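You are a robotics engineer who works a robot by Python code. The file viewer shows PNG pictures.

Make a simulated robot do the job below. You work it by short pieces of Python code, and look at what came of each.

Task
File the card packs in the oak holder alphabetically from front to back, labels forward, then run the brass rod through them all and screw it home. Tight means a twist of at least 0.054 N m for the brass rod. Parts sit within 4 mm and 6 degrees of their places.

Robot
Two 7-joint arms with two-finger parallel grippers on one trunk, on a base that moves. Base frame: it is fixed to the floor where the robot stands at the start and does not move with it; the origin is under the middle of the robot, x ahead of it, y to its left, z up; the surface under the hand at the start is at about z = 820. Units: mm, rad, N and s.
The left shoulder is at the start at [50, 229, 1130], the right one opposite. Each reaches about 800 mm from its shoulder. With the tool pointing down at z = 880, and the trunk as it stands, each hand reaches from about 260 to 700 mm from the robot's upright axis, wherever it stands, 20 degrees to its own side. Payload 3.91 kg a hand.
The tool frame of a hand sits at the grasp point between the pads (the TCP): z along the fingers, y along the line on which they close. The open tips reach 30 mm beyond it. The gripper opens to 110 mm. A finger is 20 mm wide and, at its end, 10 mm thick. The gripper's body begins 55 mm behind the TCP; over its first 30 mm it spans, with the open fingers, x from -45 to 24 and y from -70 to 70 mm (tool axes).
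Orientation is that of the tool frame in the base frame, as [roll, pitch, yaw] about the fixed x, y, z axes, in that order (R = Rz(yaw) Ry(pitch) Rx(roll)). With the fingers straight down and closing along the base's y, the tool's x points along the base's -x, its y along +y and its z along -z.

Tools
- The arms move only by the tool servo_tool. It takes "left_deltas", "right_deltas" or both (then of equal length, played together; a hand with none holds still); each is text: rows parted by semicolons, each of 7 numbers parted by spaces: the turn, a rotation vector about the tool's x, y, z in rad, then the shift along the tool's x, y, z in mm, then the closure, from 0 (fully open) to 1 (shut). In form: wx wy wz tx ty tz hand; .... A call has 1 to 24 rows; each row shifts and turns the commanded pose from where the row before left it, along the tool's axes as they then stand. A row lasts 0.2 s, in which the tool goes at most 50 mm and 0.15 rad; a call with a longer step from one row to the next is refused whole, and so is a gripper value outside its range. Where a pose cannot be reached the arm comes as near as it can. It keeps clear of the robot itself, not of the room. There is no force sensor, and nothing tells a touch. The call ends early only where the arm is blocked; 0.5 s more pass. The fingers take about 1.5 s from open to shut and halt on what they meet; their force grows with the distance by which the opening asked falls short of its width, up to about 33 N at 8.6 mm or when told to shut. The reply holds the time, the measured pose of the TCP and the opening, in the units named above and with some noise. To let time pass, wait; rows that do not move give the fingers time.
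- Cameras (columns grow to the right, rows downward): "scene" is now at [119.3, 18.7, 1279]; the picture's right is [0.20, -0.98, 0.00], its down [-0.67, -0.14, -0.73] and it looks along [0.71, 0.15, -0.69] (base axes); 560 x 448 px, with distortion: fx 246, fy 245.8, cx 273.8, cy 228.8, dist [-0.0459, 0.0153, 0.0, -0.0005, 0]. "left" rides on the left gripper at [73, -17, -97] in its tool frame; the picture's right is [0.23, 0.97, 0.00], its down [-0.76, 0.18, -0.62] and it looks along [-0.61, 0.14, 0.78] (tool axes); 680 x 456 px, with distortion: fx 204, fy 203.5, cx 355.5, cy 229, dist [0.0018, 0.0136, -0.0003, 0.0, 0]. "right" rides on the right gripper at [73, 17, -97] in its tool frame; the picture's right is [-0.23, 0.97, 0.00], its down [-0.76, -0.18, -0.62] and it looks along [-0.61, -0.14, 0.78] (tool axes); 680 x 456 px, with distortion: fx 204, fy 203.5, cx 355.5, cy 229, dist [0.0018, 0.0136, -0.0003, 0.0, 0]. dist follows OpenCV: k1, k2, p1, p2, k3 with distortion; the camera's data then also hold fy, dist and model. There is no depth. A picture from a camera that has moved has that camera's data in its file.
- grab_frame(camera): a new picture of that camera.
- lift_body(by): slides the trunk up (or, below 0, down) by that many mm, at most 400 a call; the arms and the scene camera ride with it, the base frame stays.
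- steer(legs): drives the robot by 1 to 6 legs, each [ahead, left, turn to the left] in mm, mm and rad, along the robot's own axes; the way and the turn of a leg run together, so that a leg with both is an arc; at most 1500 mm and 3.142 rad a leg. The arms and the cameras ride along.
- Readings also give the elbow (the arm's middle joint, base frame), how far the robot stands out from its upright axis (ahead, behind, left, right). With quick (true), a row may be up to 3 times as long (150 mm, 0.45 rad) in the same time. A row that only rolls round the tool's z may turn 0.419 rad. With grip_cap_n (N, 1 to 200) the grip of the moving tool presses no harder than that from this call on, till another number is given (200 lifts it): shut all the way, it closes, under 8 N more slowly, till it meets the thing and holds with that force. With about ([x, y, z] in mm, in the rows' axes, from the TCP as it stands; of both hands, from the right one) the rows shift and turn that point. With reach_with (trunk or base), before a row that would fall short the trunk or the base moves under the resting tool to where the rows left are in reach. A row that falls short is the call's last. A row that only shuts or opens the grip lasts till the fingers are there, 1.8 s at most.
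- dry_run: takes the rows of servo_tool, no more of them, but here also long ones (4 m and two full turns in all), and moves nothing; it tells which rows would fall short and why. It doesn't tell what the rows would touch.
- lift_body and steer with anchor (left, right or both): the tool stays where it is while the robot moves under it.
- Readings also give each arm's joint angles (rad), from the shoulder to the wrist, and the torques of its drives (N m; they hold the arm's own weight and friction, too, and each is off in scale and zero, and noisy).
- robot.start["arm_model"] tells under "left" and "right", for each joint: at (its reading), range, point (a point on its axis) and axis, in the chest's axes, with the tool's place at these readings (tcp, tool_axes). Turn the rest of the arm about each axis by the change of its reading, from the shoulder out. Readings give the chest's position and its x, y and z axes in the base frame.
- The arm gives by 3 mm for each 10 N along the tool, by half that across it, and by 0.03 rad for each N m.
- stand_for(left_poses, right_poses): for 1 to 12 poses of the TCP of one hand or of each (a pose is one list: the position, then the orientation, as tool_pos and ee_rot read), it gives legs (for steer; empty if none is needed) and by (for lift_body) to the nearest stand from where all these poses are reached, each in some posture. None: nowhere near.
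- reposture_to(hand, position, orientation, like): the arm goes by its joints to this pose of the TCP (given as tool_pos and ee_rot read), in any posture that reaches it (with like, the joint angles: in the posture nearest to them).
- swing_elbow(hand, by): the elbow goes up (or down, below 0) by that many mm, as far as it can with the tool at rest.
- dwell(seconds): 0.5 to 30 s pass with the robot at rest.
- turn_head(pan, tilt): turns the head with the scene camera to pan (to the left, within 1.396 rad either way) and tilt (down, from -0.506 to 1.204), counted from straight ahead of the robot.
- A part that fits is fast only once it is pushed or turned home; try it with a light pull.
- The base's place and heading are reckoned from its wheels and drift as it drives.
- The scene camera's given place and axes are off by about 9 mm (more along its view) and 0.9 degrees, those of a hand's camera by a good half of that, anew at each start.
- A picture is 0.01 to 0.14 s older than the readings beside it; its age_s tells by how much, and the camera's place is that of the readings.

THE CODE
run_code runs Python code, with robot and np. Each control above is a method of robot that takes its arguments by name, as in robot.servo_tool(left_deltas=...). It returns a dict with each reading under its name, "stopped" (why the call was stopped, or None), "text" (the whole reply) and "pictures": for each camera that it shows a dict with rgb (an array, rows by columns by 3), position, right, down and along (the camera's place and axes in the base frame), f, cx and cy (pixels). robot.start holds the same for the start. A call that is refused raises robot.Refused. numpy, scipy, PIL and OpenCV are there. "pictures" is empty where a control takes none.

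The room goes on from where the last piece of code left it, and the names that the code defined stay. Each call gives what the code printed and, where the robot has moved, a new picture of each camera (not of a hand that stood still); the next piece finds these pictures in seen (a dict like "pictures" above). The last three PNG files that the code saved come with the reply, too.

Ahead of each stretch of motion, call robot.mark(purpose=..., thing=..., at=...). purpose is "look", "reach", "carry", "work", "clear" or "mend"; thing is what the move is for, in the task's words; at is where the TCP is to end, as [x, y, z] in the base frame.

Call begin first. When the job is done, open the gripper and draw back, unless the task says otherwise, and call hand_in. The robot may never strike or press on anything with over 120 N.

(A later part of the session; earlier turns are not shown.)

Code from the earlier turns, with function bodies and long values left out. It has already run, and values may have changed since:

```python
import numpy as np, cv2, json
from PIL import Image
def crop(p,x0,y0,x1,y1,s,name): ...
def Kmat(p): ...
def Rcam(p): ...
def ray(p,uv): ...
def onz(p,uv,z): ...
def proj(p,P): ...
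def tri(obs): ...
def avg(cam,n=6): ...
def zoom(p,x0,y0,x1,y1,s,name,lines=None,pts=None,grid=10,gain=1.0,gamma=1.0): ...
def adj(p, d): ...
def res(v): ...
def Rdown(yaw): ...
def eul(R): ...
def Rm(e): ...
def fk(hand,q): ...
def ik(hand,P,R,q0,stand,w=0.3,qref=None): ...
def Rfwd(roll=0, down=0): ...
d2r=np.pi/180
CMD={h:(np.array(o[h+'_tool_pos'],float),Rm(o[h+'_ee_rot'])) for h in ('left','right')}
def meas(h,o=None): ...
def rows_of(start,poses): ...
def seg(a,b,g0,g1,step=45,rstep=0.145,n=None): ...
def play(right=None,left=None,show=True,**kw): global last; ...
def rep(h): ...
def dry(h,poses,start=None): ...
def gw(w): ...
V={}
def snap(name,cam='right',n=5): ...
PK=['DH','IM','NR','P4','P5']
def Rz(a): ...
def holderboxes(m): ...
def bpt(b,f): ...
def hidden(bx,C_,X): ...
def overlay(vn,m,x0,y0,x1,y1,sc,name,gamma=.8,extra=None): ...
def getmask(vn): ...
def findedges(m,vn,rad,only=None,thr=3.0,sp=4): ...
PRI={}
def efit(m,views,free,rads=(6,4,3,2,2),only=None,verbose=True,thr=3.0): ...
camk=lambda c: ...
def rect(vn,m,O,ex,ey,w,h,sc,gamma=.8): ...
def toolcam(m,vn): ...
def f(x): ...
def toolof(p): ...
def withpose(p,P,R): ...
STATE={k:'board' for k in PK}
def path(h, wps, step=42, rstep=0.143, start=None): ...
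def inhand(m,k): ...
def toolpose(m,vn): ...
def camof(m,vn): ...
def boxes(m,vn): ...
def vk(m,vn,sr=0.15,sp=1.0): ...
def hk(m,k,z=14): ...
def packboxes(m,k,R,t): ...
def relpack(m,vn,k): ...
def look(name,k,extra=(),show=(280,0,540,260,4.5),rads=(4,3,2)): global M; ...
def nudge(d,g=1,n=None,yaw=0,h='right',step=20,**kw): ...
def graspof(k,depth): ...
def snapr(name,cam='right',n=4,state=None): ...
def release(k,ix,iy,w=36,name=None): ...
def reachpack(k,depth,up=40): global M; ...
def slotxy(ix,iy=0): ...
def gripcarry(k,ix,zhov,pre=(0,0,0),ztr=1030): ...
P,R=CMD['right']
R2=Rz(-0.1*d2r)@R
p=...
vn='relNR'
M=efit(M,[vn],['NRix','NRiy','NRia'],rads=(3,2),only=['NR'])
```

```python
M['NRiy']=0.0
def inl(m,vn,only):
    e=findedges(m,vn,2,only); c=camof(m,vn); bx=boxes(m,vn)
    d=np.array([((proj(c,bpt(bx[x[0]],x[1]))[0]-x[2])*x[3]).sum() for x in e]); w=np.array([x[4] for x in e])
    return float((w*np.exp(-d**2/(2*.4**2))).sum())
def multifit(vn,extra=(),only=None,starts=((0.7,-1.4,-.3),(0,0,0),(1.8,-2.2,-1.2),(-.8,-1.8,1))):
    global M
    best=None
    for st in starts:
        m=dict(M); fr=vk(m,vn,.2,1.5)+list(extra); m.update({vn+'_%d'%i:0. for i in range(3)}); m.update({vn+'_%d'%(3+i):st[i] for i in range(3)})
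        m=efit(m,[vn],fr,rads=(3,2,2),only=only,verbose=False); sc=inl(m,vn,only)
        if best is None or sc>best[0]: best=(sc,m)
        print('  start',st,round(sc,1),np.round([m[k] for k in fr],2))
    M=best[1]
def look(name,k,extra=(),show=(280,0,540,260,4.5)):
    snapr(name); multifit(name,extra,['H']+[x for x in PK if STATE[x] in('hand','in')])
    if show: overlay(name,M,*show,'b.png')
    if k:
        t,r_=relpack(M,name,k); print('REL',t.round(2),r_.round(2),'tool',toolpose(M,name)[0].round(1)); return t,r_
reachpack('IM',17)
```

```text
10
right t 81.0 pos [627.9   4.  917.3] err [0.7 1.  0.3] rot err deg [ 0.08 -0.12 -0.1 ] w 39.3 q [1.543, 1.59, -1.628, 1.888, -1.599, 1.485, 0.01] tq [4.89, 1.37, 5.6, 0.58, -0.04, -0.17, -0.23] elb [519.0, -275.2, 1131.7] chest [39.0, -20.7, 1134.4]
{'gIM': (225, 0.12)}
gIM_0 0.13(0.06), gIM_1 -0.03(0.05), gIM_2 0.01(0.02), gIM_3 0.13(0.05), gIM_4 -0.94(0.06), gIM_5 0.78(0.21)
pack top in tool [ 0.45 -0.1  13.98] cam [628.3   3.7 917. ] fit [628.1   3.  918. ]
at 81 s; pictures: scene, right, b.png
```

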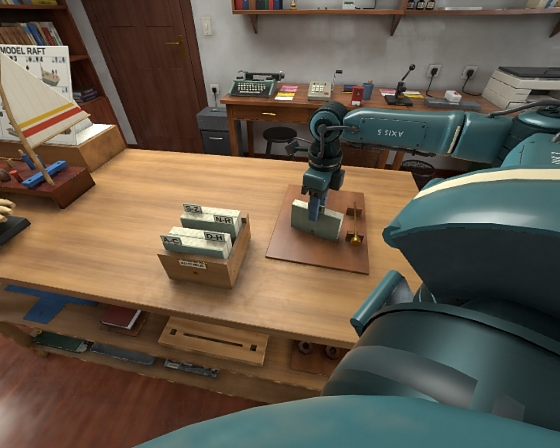

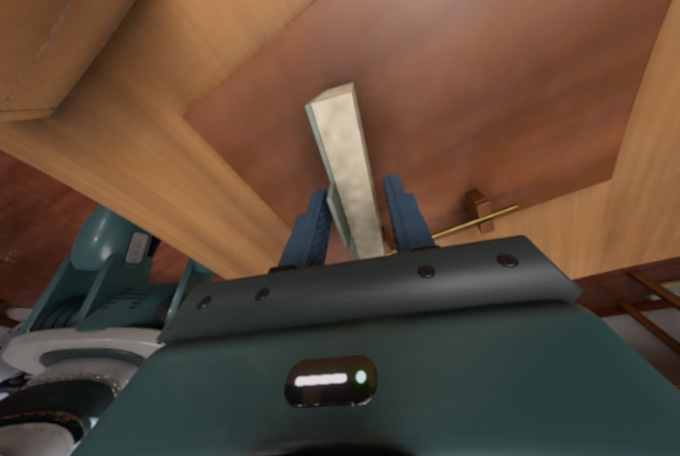

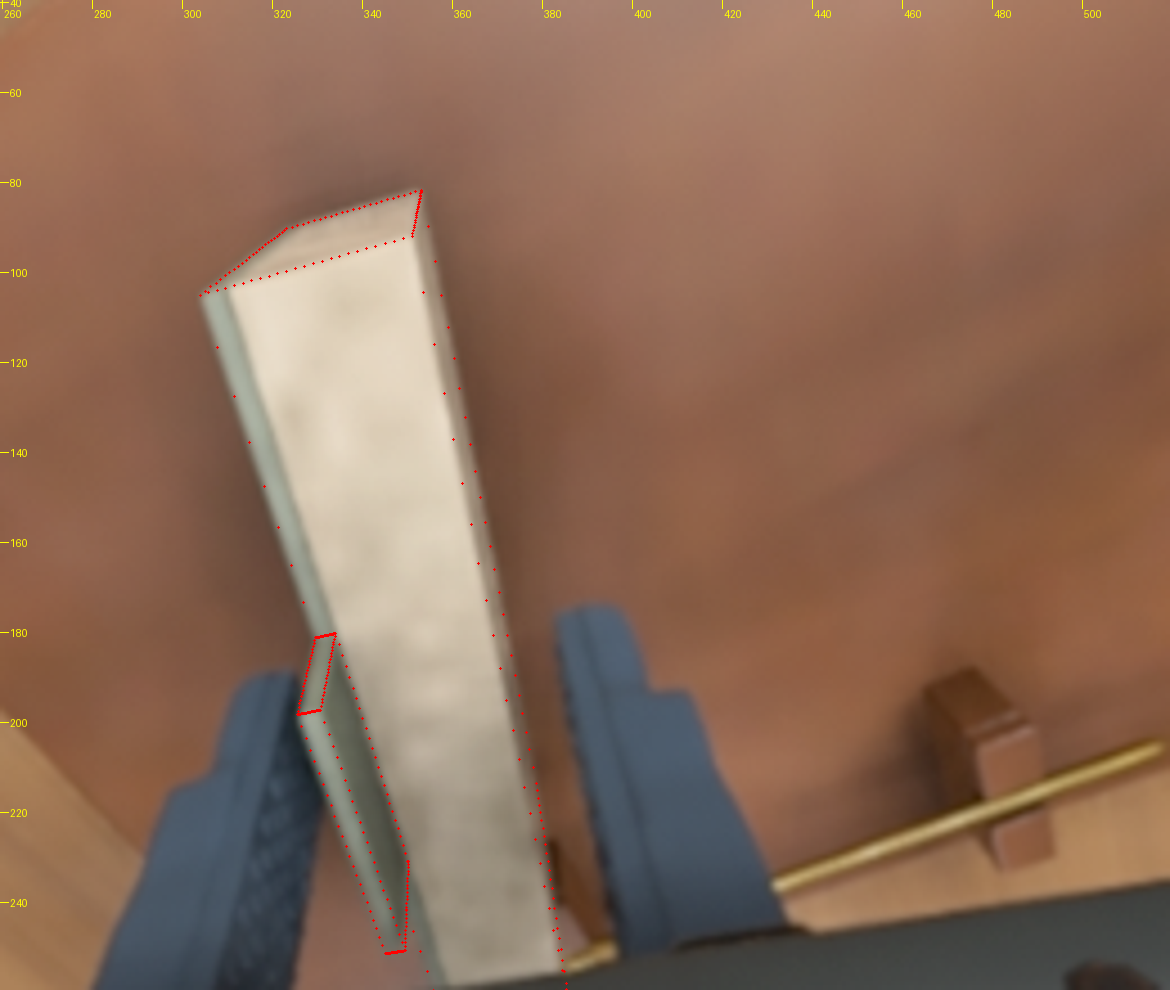

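```python
if gripcarry('IM',58.5,1022,ztr=1054):
    fr=hk(M,'IM',14); PRI['IMhz']=(14,0.5)
    look('iIMa','IM',extra=fr,show=(220,20,450,260,5))
```

```text
width 23.4
width 23.4
right t 85.8 pos [ 498.7  238.6 1021.9] err [ 1.8  2.5 -0.1] rot err deg [0.2  0.21 0.14] w 23.4 q [1.667, 0.834, -1.443, 1.7, -1.478, 1.758, 0.279] tq [12.13, -0.16, 6.03, -0.35, -0.06, -0.21, -0.16] elb [559.7, -50.3, 1155.8] chest [38.8, -21.4, 1131.3]
  start (0.7, -1.4, -0.3) 374.0 [-0.17 -0.08  0.09  1.02 -2.07  0.55  1.01  0.04 15.72 -0.24 -0.08 -0.05]
  start (0, 0, 0) 325.0 [-0.   -0.16  0.02  0.86  0.67  0.53  1.02  0.04 15.71 -0.24 -0.06 -0.05]
  start (1.8, -2.2, -1.2) 355.8 [-0.19  0.15  0.08  1.45 -2.06  0.6   1.01  0.04 15.72 -0.25 -0.08 -0.05]
  start (-0.8, -1.8, 1) 373.6 [-0.17 -0.09  0.09  1.02 -2.07  0.55  1.01  0.04 15.72 -0.25 -0.08 -0.05]
REL [59.7   0.19 81.56] [-0.24 -0.13  0.27] tool [ 499.9  236.4 1022.7]
at 86 s; pictures: scene, right, b.png
```

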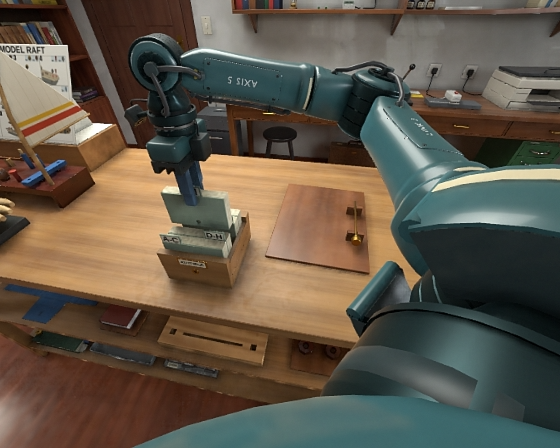

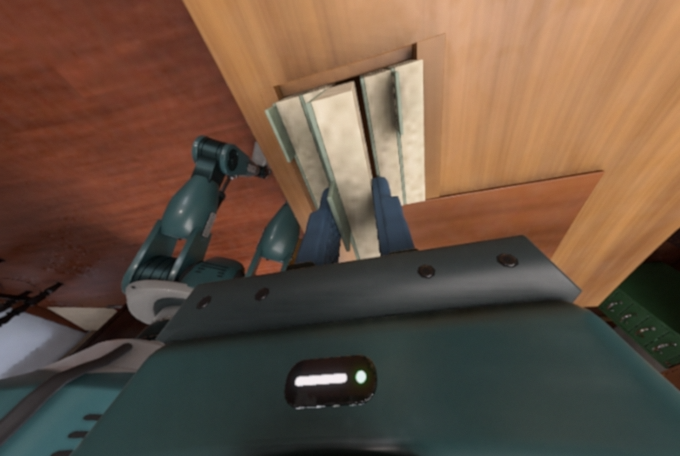

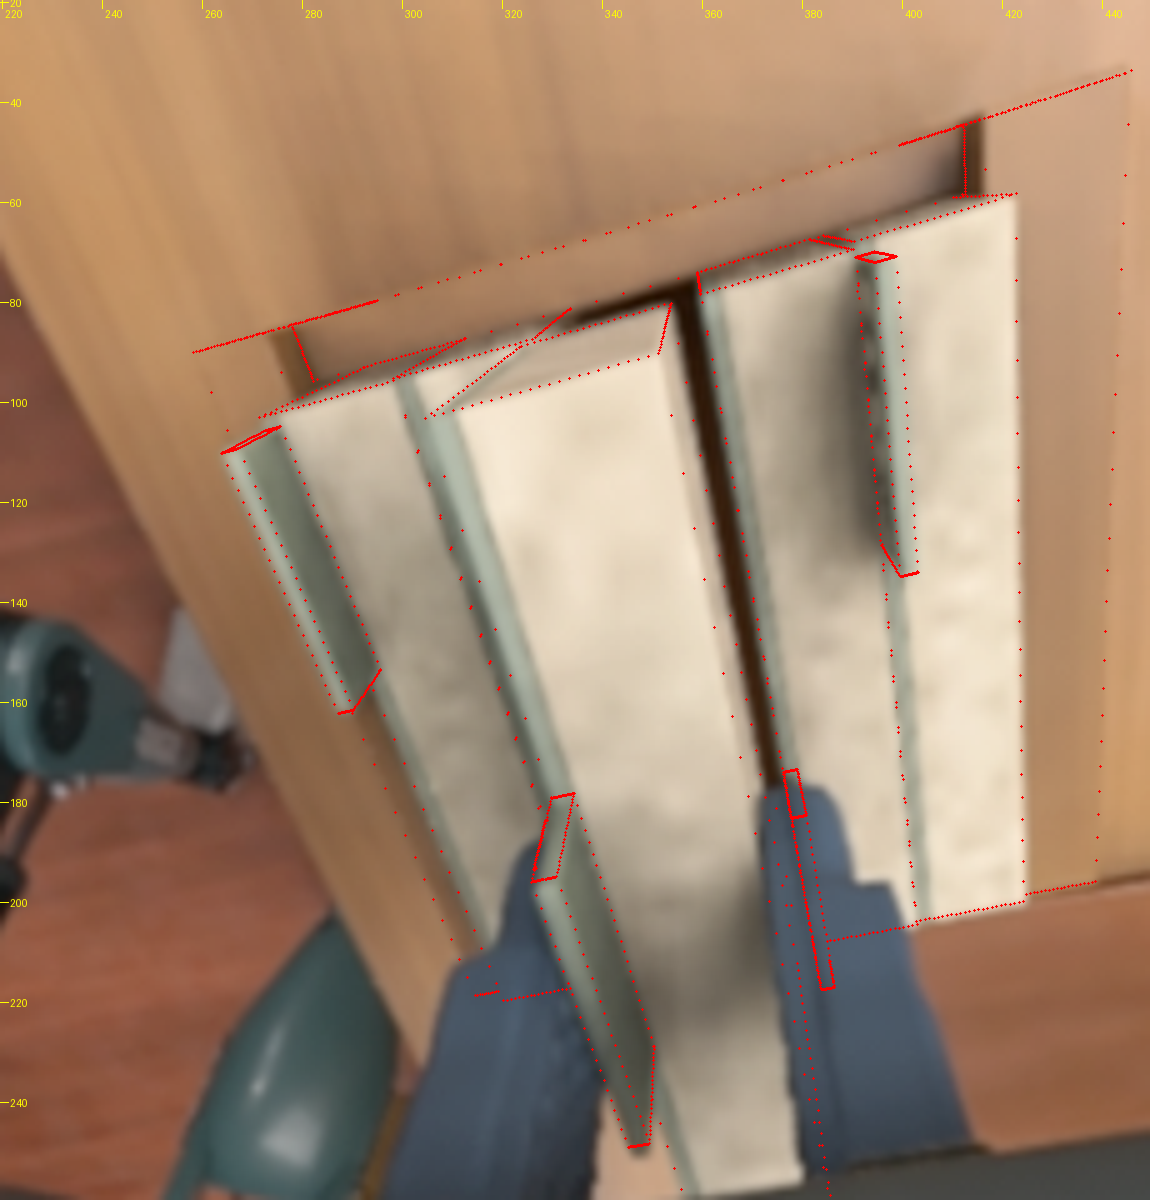

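```python
P,R=CMD['right']; R2=Rz(-0.15*d2r)@R
play(right=[(P+[2.0,-0.1,-0.5],R2,1),(P+[2.9,-0.1,-2],R2,1),(P+[2.9,-0.1,-5],R2,1),(P+[2.9,-0.1,-9],R2,1),(P+[2.9,-0.1,-13],R2,1)])
look('iIMb','IM',show=(220,20,450,260,5))
```

```text
right t 87.1 pos [ 501.1  237.6 1008.4] err [ 1.3  1.6 -0.6] rot err deg [0.09 0.21 0.29] w 23.4 q [1.641, 0.841, -1.454, 1.703, -1.499, 1.731, 0.272] tq [12.47, 0.77, 6.11, 0.11, -0.03, -0.12, -0.15] elb [560.2, -53.2, 1148.3] chest [38.8, -21.3, 1131.3]
  start (0.7, -1.4, -0.3) 325.1 [-0.06  0.21  0.13  1.45 -1.24  0.24]
  start (0, 0, 0) 324.9 [-0.07  0.21  0.13  1.44 -1.23  0.25]
  start (1.8, -2.2, -1.2) 325.3 [-0.06  0.21  0.13  1.44 -1.24  0.25]
  start (-0.8, -1.8, 1) 324.8 [-0.07  0.2   0.13  1.42 -1.22  0.26]
REL [61.98  0.24 67.83] [-0.23  0.15  0.26] tool [ 502.6  236.5 1009. ]
at 87 s; pictures: scene, right, b.png
```

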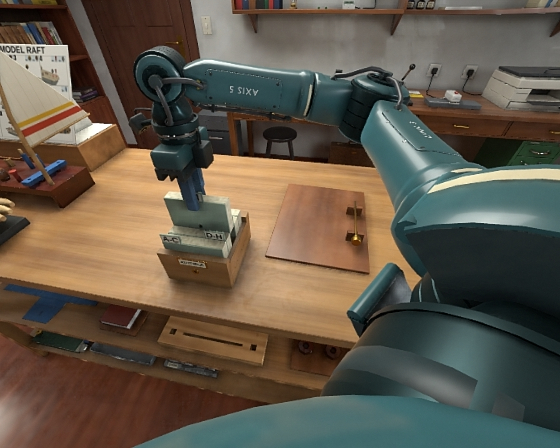

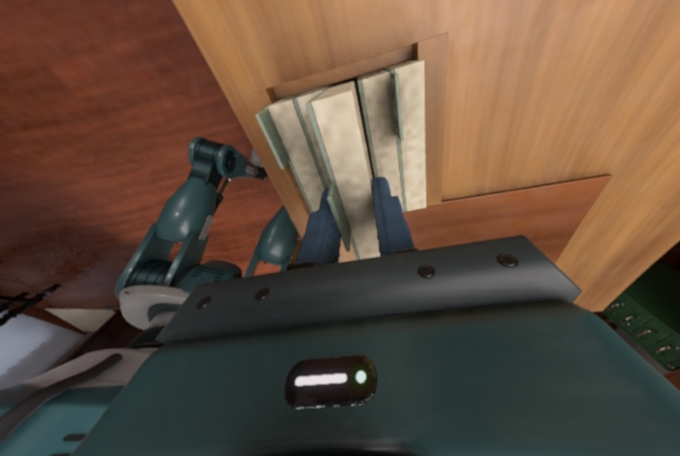

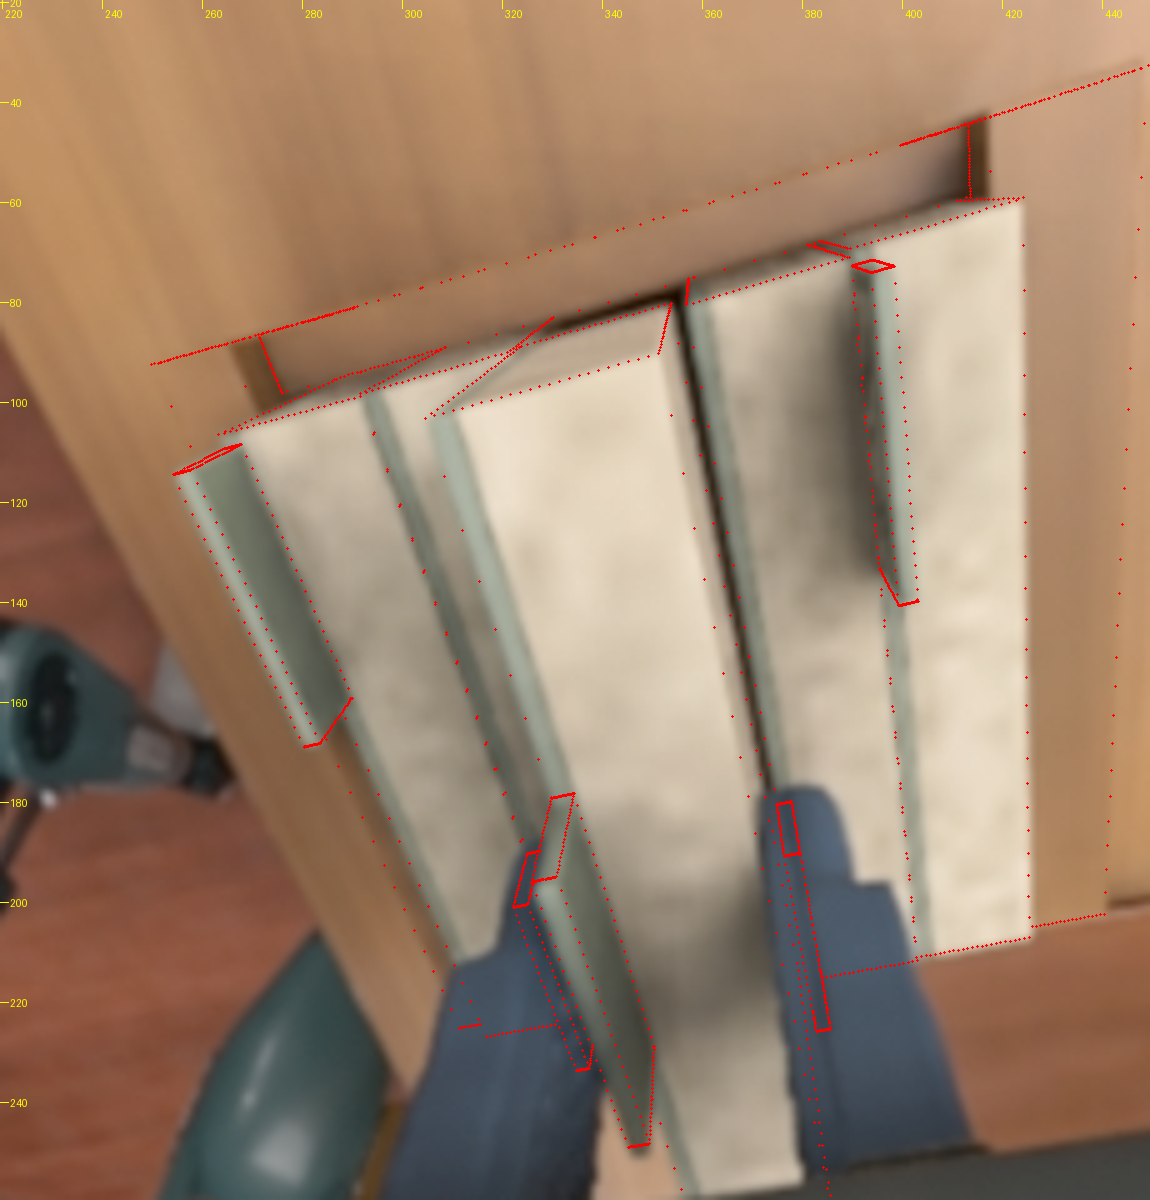

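```python
P,R=CMD['right']
play(right=[(P+[0.2,-0.2,z],R,1) for z in (-5,-13,-21,-27,-33)])
Pm=meas('right')[0]
if abs(Pm[2]-(1008.4-33))<2.5:
    P,R=CMD['right']; play(right=[(P+[0,0,z],R,1) for z in (-7,-14,-18)])
look('iIMc','IM',show=(190,20,470,270,4.5))
```

```text
right t 88.5 pos [501.5 236.  979.5] err [1.5 0.2 3.5] rot err deg [-0.09 -0.03  0.12] w 23.4 q [1.587, 0.852, -1.475, 1.723, -1.543, 1.681, 0.274] tq [10.11, 0.43, 4.99, -0.26, -0.01, -0.13, -0.21] elb [559.7, -56.9, 1133.7] chest [38.3, -21.4, 1131.5]
  start (0.7, -1.4, -0.3) 352.7 [-0.06  0.29  0.25  0.67 -1.09 -1.18]
  start (0, 0, 0) 351.3 [-0.07  0.29  0.24  0.67 -1.08 -1.17]
  start (1.8, -2.2, -1.2) 319.2 [ 0.23  0.26  0.    0.55 -2.   -1.22]
  start (-0.8, -1.8, 1) 352.6 [-0.06  0.29  0.24  0.67 -1.09 -1.18]
REL [61.63 -1.42 36.94] [-0.42  0.01  0.26] tool [502.  235.1 978.1]
at 89 s; pictures: scene, right, b.png
```

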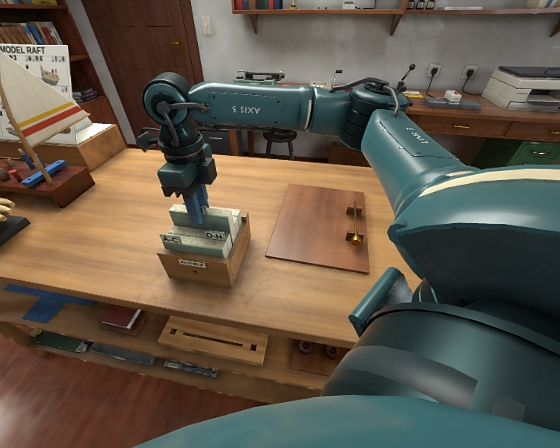

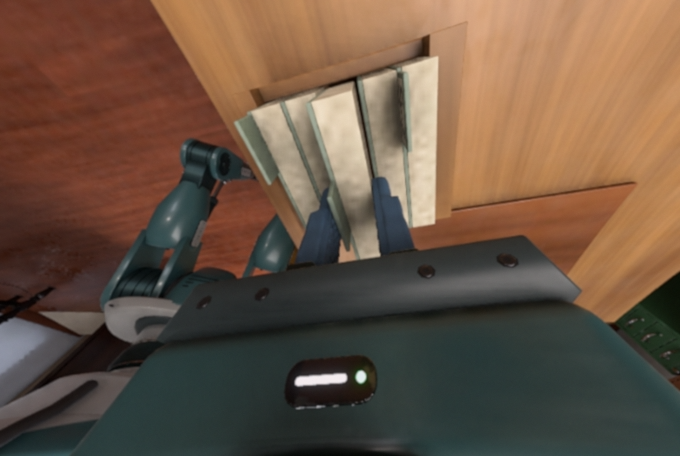

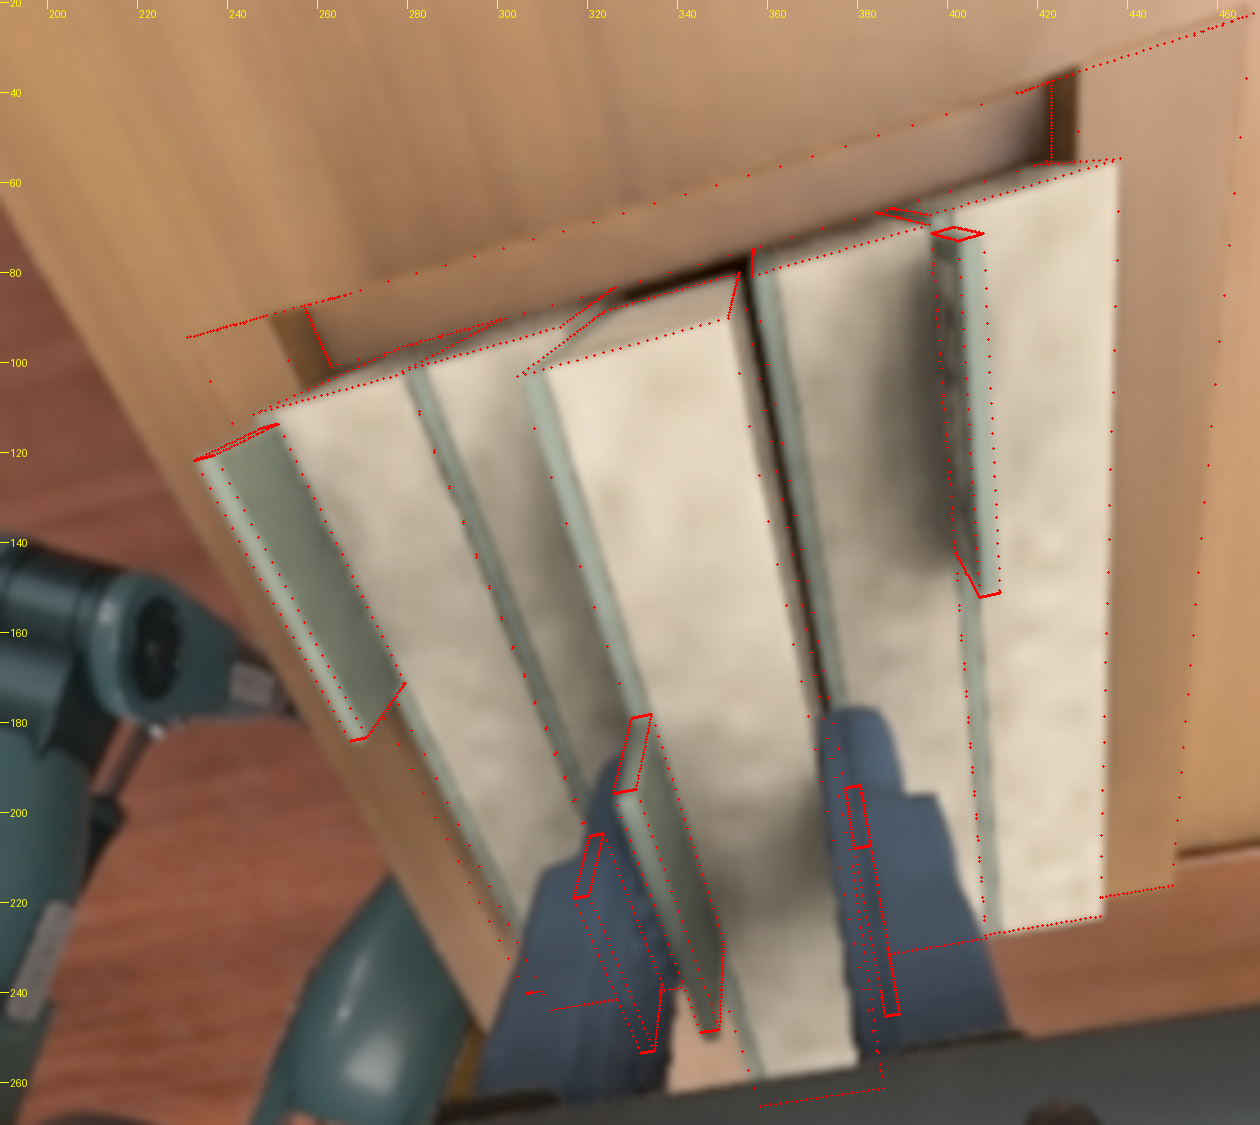

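```python
P,R=CMD['right']
robot.mark(purpose='mend',thing='card pack I-M',at=[502,237,968])
play(right=[(P+[0.4,0.8,3.5],R,1),(P+[0.5,1.6,4],R,1),(P+[0.5,1.6,1],R,1),(P+[0.5,1.6,-2.5],R,1),(P+[0.5,1.6,-5],R,1)])
look('iIMd','IM',show=(190,20,470,270,4.5))
```

```text
right t 89.9 pos [500.9 237.6 970.3] err [ 0.4  0.2 -0.7] rot err deg [0.26 0.26 0.06] w 23.4 q [1.571, 0.852, -1.48, 1.721, -1.553, 1.662, 0.271] tq [12.32, 0.81, 6.41, 0.22, -0.1, -0.12, -0.17] elb [561.4, -56.2, 1135.6] chest [38.7, -21.3, 1131.3]
  start (0.7, -1.4, -0.3) 364.6 [-0.32  0.09  0.26  1.9  -0.99  0.45]
  start (0, 0, 0) 364.6 [-0.32  0.09  0.26  1.9  -0.99  0.45]
  start (1.8, -2.2, -1.2) 364.8 [-0.32  0.07  0.25  1.88 -1.    0.45]
  start (-0.8, -1.8, 1) 336.5 [-0.44  0.49  0.24 -1.31 -0.91 -0.31]
REL [62.58  0.21 29.6 ] [-0.38  0.06  0.22] tool [503.1 236.6 970.8]
at 90 s; pictures: scene, right, b.png
```

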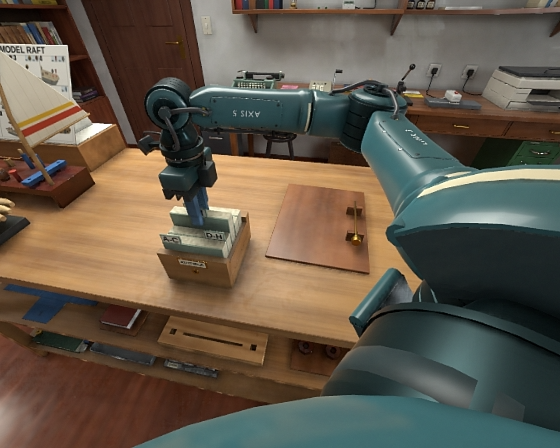

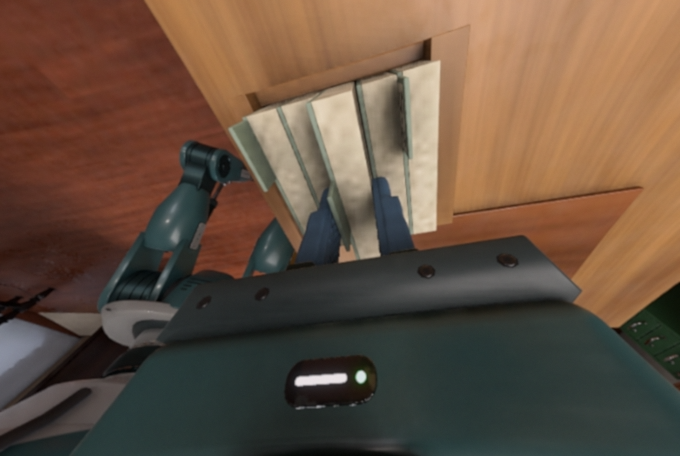

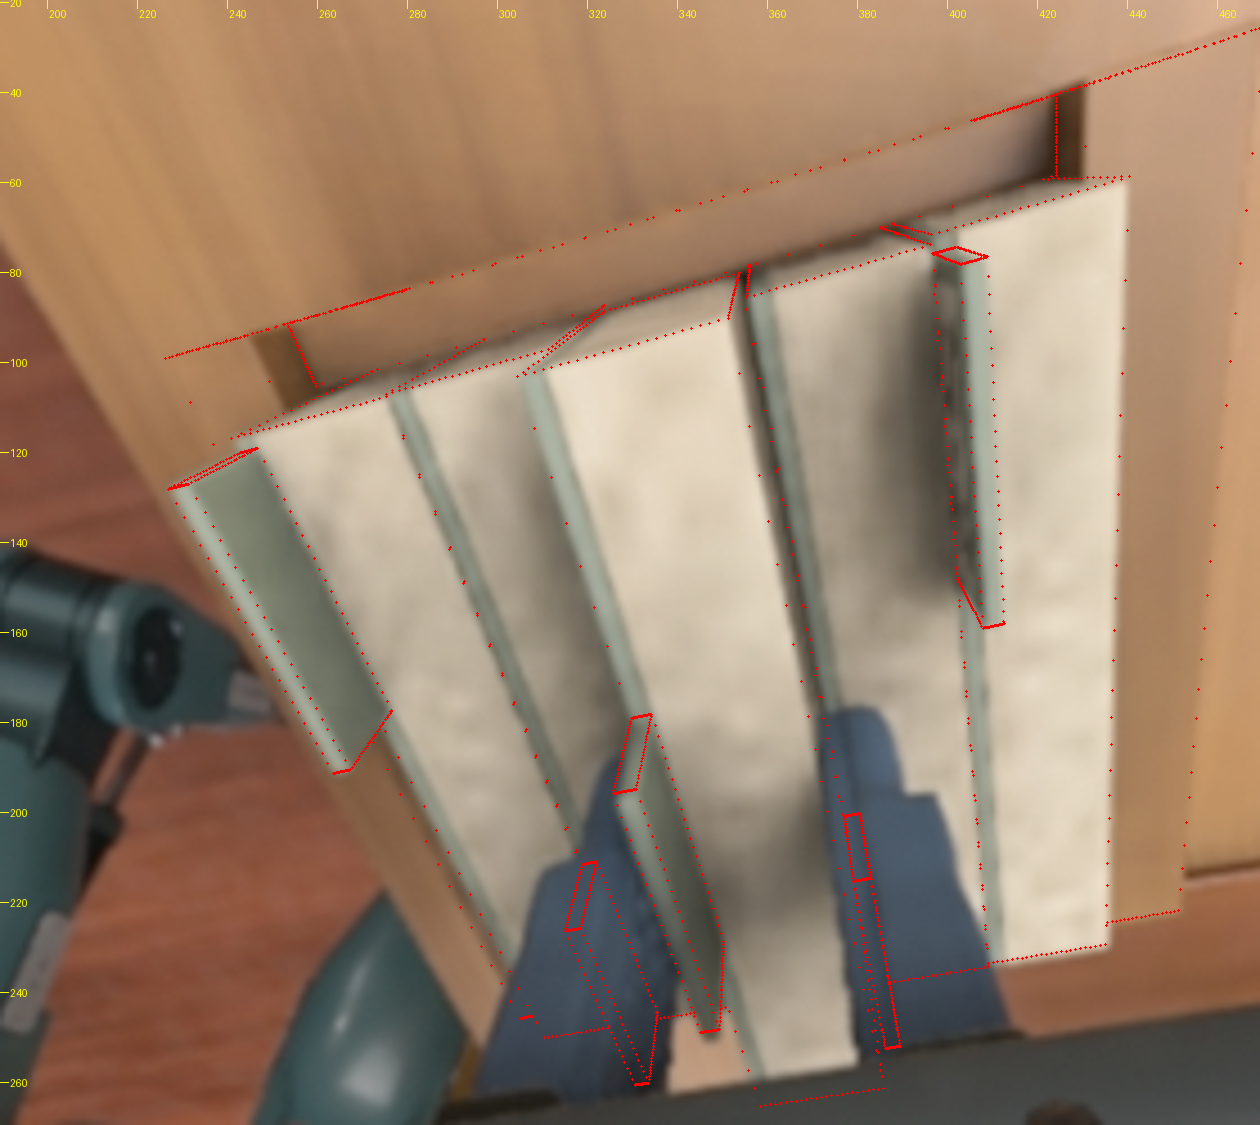

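```python
P,R=CMD['right']
robot.mark(purpose='carry',thing='card pack I-M',at=[502,237,957])
play(right=[(P+[0,0,z],R,1) for z in (-5,-10,-13)])
release('IM',62.4,0,w=32)
multifit('relIM',only=['H','P5','P4','DH','NR'],starts=((0.7,-1.4,-.3),(1.8,-1,0.4)))
M=efit(M,['relIM'],['IMix','IMiy','IMia'],rads=(3,2),only=['IM']); overlay('relIM',M,190,20,490,270,4.2,'a.png')
snapr('s5','scene',6)
zoom(V['s5'],325,190,385,260,14,'b.png',gamma=.8)
```

```text
right t 90.7 pos [502.7 238.2 958.2] err [2.2 0.8 0.2] rot err deg [0.14 0.15 0.06] w 23.4 q [1.548, 0.853, -1.489, 1.723, -1.573, 1.637, 0.269] tq [12.55, 1.29, 6.19, 0.3, 0.0, -0.14, -0.16] elb [562.1, -56.0, 1128.6] chest [38.7, -21.3, 1131.3]
  start (0.7, -1.4, -0.3) 303.2 [-0.31 -0.12  0.08  0.3  -1.87 -0.51]
  start (1.8, -1, 0.4) 298.9 [-0.33 -0.01  0.08  0.44 -1.83 -0.49]
{'relIM': (54, 0.15)}
IMix 62.89(0.07), IMiy 0.36(0.08), IMia -0.18(0.13)
at 91 s; pictures: scene, right, a.png, b.png
```

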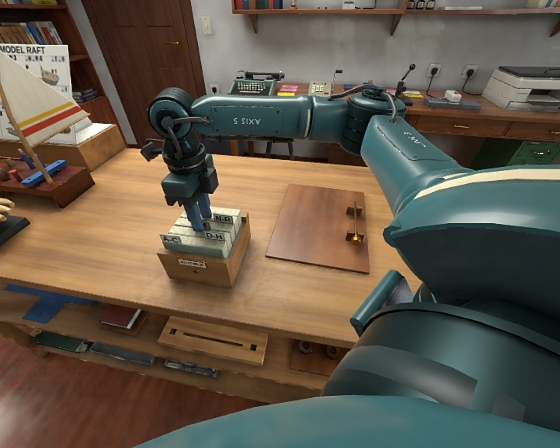

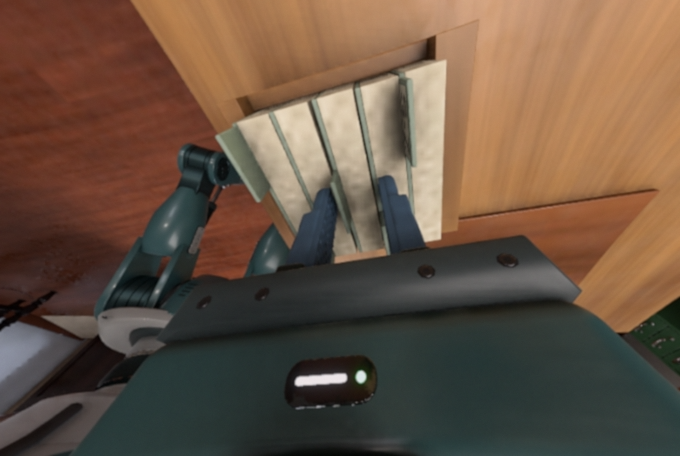

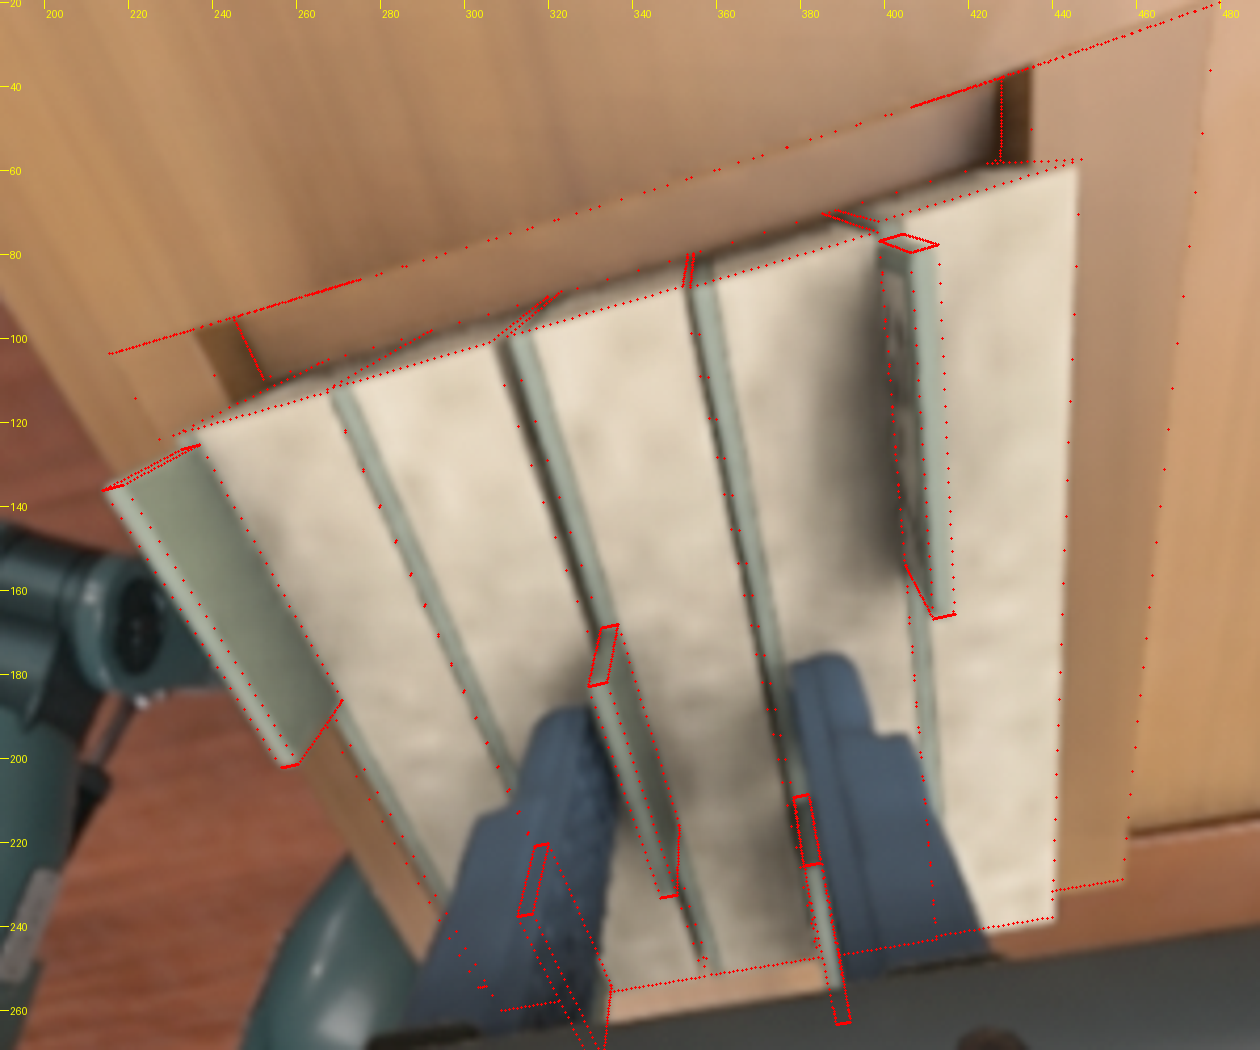

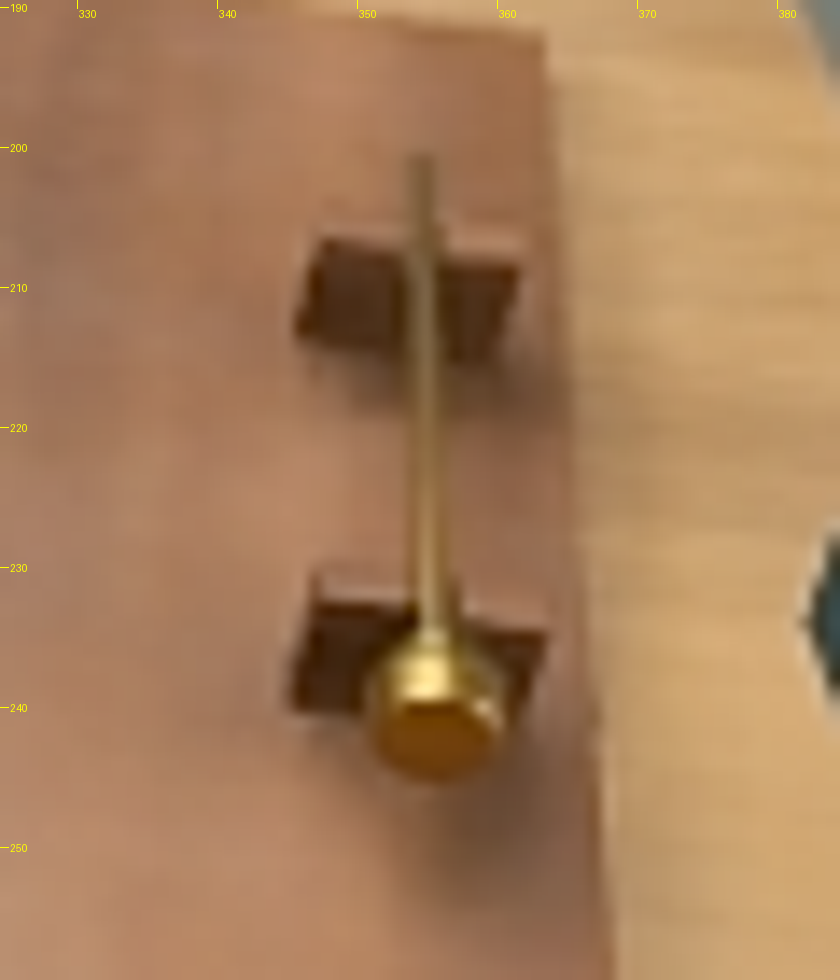

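```python
zoom(V['cDH'],385,140,630,240,5,'a.png',gamma=.8)
zoom(V['g5a'],420,0,680,110,5,'b.png',gamma=.8)
zoom(V['w2'],470,60,560,200,7,'c.png',gamma=.8)
```

```text
at 91 s; pictures: a.png, b.png, c.png
```

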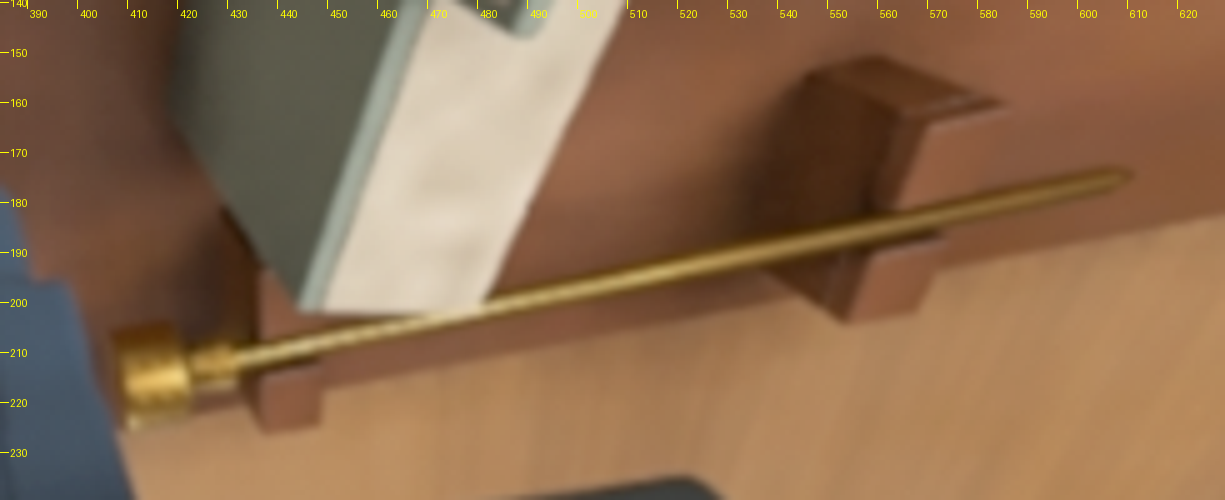

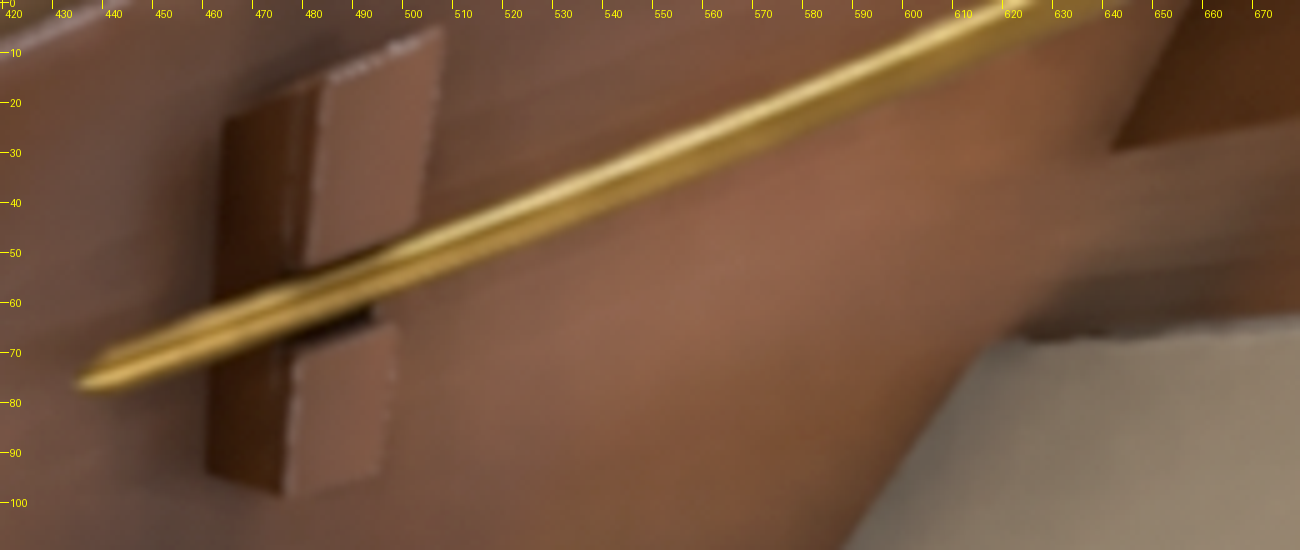

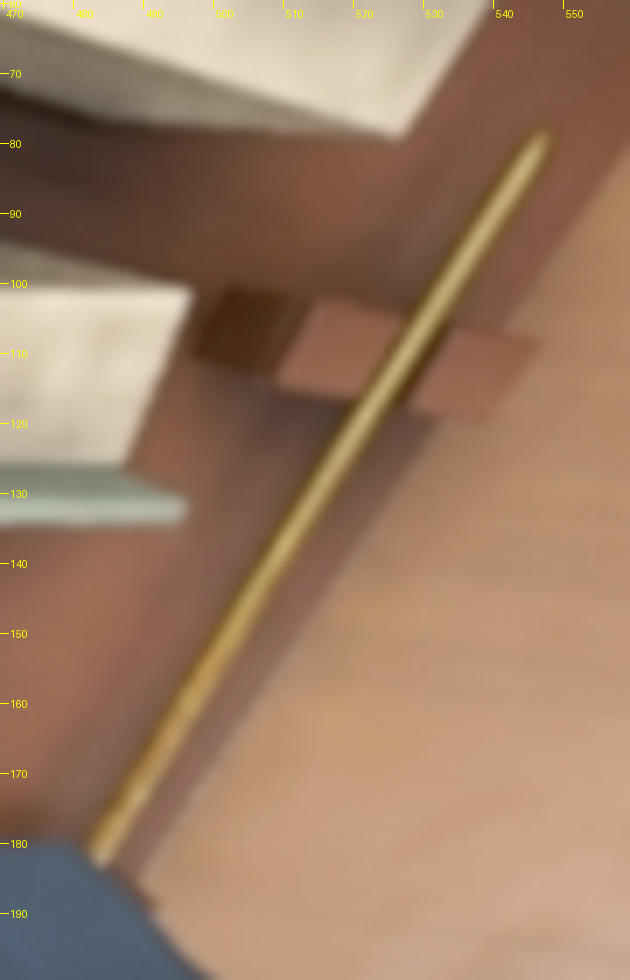

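```python
V['cDH']['state']={'P5':'in','P4':'in','DH':'none'}
multifit('cDH',starts=((0,0,0),))
M=efit(M,['s5'],vk(M,'s5',.15,1.5),rads=(3,2),only=['H'])
cm=lambda v:camof(M,v)
tip,rr=tri([(cm('cDH'),(611.3,174.2)),(cm('g5a'),(434.3,76.7)),(cm('w2'),(547.7,77.5)),(cm('w3b'),(409.7,70.8)),(cm('s5'),(354.5,200))]);print('tip',tip.round(1),rr)
kb,rr=tri([(cm('cDH'),(408,215.8)),(cm('s5'),(355.5,242.2))]);print('knob rear',kb.round(1),rr)
for uv in [(408,215.8),(421.5,213.5),(431.5,211.8),(413,204.3),(416,225.5),(426,207.7),(427,217.5)]: print(uv,onz(cm('cDH'),uv,tip[2]).round(1))
print('g5a shaft',onz(cm('g5a'),[(550,28.2),(552,37.5)],tip[2]).round(2))
print('s5 knob',onz(cm('s5'),[(350.7,241.5),(360.4,242.5)],tip[2]).round(1))
# holes
def onplane(c,uv,O,n):
    d=ray(c,uv)[0]; return c['position']+d*((np.array(O)-c['position'])@n)/(d@n)
Rh=Rz(M['ha']*d2r); Hc=np.array([M['hx'],M['hy'],0]); ax=Rh[:,0]
def hl(X): return (Rh.T@(X-Hc)).round(2)
Of=Hc-ax*M['L']/2; Ob=Hc+ax*(M['L']/2-M['tb']); Obo=Hc+ax*M['L']/2
print('back hole i5b',hl(onplane(cm('i5b'),(486,137),Ob,ax)),'i5a',hl(onplane(cm('i5a'),(459.4,126.6),Ob,ax)),'w2 outer',hl(onplane(cm('w2'),(250.2,182),Obo,ax)))
Oi=Hc+ax*(-M['L']/2+M['tf']); print('front inner w3b',hl(onplane(cm('w3b'),(658.7,253),Oi,ax)))
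Image.fromarray(np.concatenate([rect(v,M,Of+[0,25,890],-Rh[:,1],[0,0,-1],50,50,10,.6) for v in ('s5','Cscene')]+[rect('Aleft',M,Of+[0,25,890],-Rh[:,1],[0,0,-1],50,50,10,.6)],1)).save('a.png')
Image.fromarray(np.concatenate([rect('i5b',M,Ob+[0,15,877],-Rh[:,1],[0,0,-1],30,30,14,.5),rect('w3b',M,Oi+[0,15,877],-Rh[:,1],[0,0,-1],30,30,14,.5),rect('i4c',M,Oi+ax*24.3+[0,15,877],-Rh[:,1],[0,0,-1],30,30,14,.8)],1)).save('b.png')
b=[b for b in boxes(M,'g5a') if b[0]=='IM'][0]; O=bpt(b,np.array([1,.5,0])); Image.fromarray(rect('g5a',M,O+b[1][:,1]*15+[0,0,27],-b[1][:,1],[0,0,-1],30,30,14,.8)).save('c.png')
```

```text
start (0, 0, 0) 240.4 [-0.9   0.09 -0.71 -0.12  1.38  1.74]
{'s5': (96, 0.31)}
s5_0 0.00(0.11), s5_1 -0.02(0.11), s5_2 -0.02(0.10), s5_3 -0.31(1.04), s5_4 0.20(1.02), s5_5 0.15(1.03)
tip [ 745.5 -102.4  854.8] [array([ 0.9, -1.3]), array([0.8, 0. ]), array([ 1.2, -0.3]), array([-0.1, -0.3]), array([0. , 0.2])]
knob rear [576.3 -94.4 854.8] [array([-0.1, -0.2]), array([ 0.1, -0.1])]
(408, 215.8) [576.4 -94.7 854.8]
(421.5, 213.5) [589.7 -95.9 854.8]
(431.5, 211.8) [599.4 -96.9 854.8]
(413, 204.3) [583.1 -82.3 854.8]
(416, 225.5) [ 582.6 -109.9  854.8]
(426, 207.7) [594.7 -90.2 854.8]
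(427, 217.5) [ 594.5 -102.7  854.8]
g5a shaft [[ 684.08 -102.5   854.76]
 [ 681.89  -97.86  854.76]]
s5 knob [[ 576.6  -83.2  854.8]
 [ 577.1 -105.5  854.8]]
back hole i5b [5.8060e+01 2.6000e-01 8.6171e+02] i5a [5.8060e+01 9.0000e-02 8.6031e+02] w2 outer [ 80.16   1.64 863.48]
front inner w3b [-66.18  -1.67 863.31]
at 91 s; pictures: a.png, b.png, c.png
```

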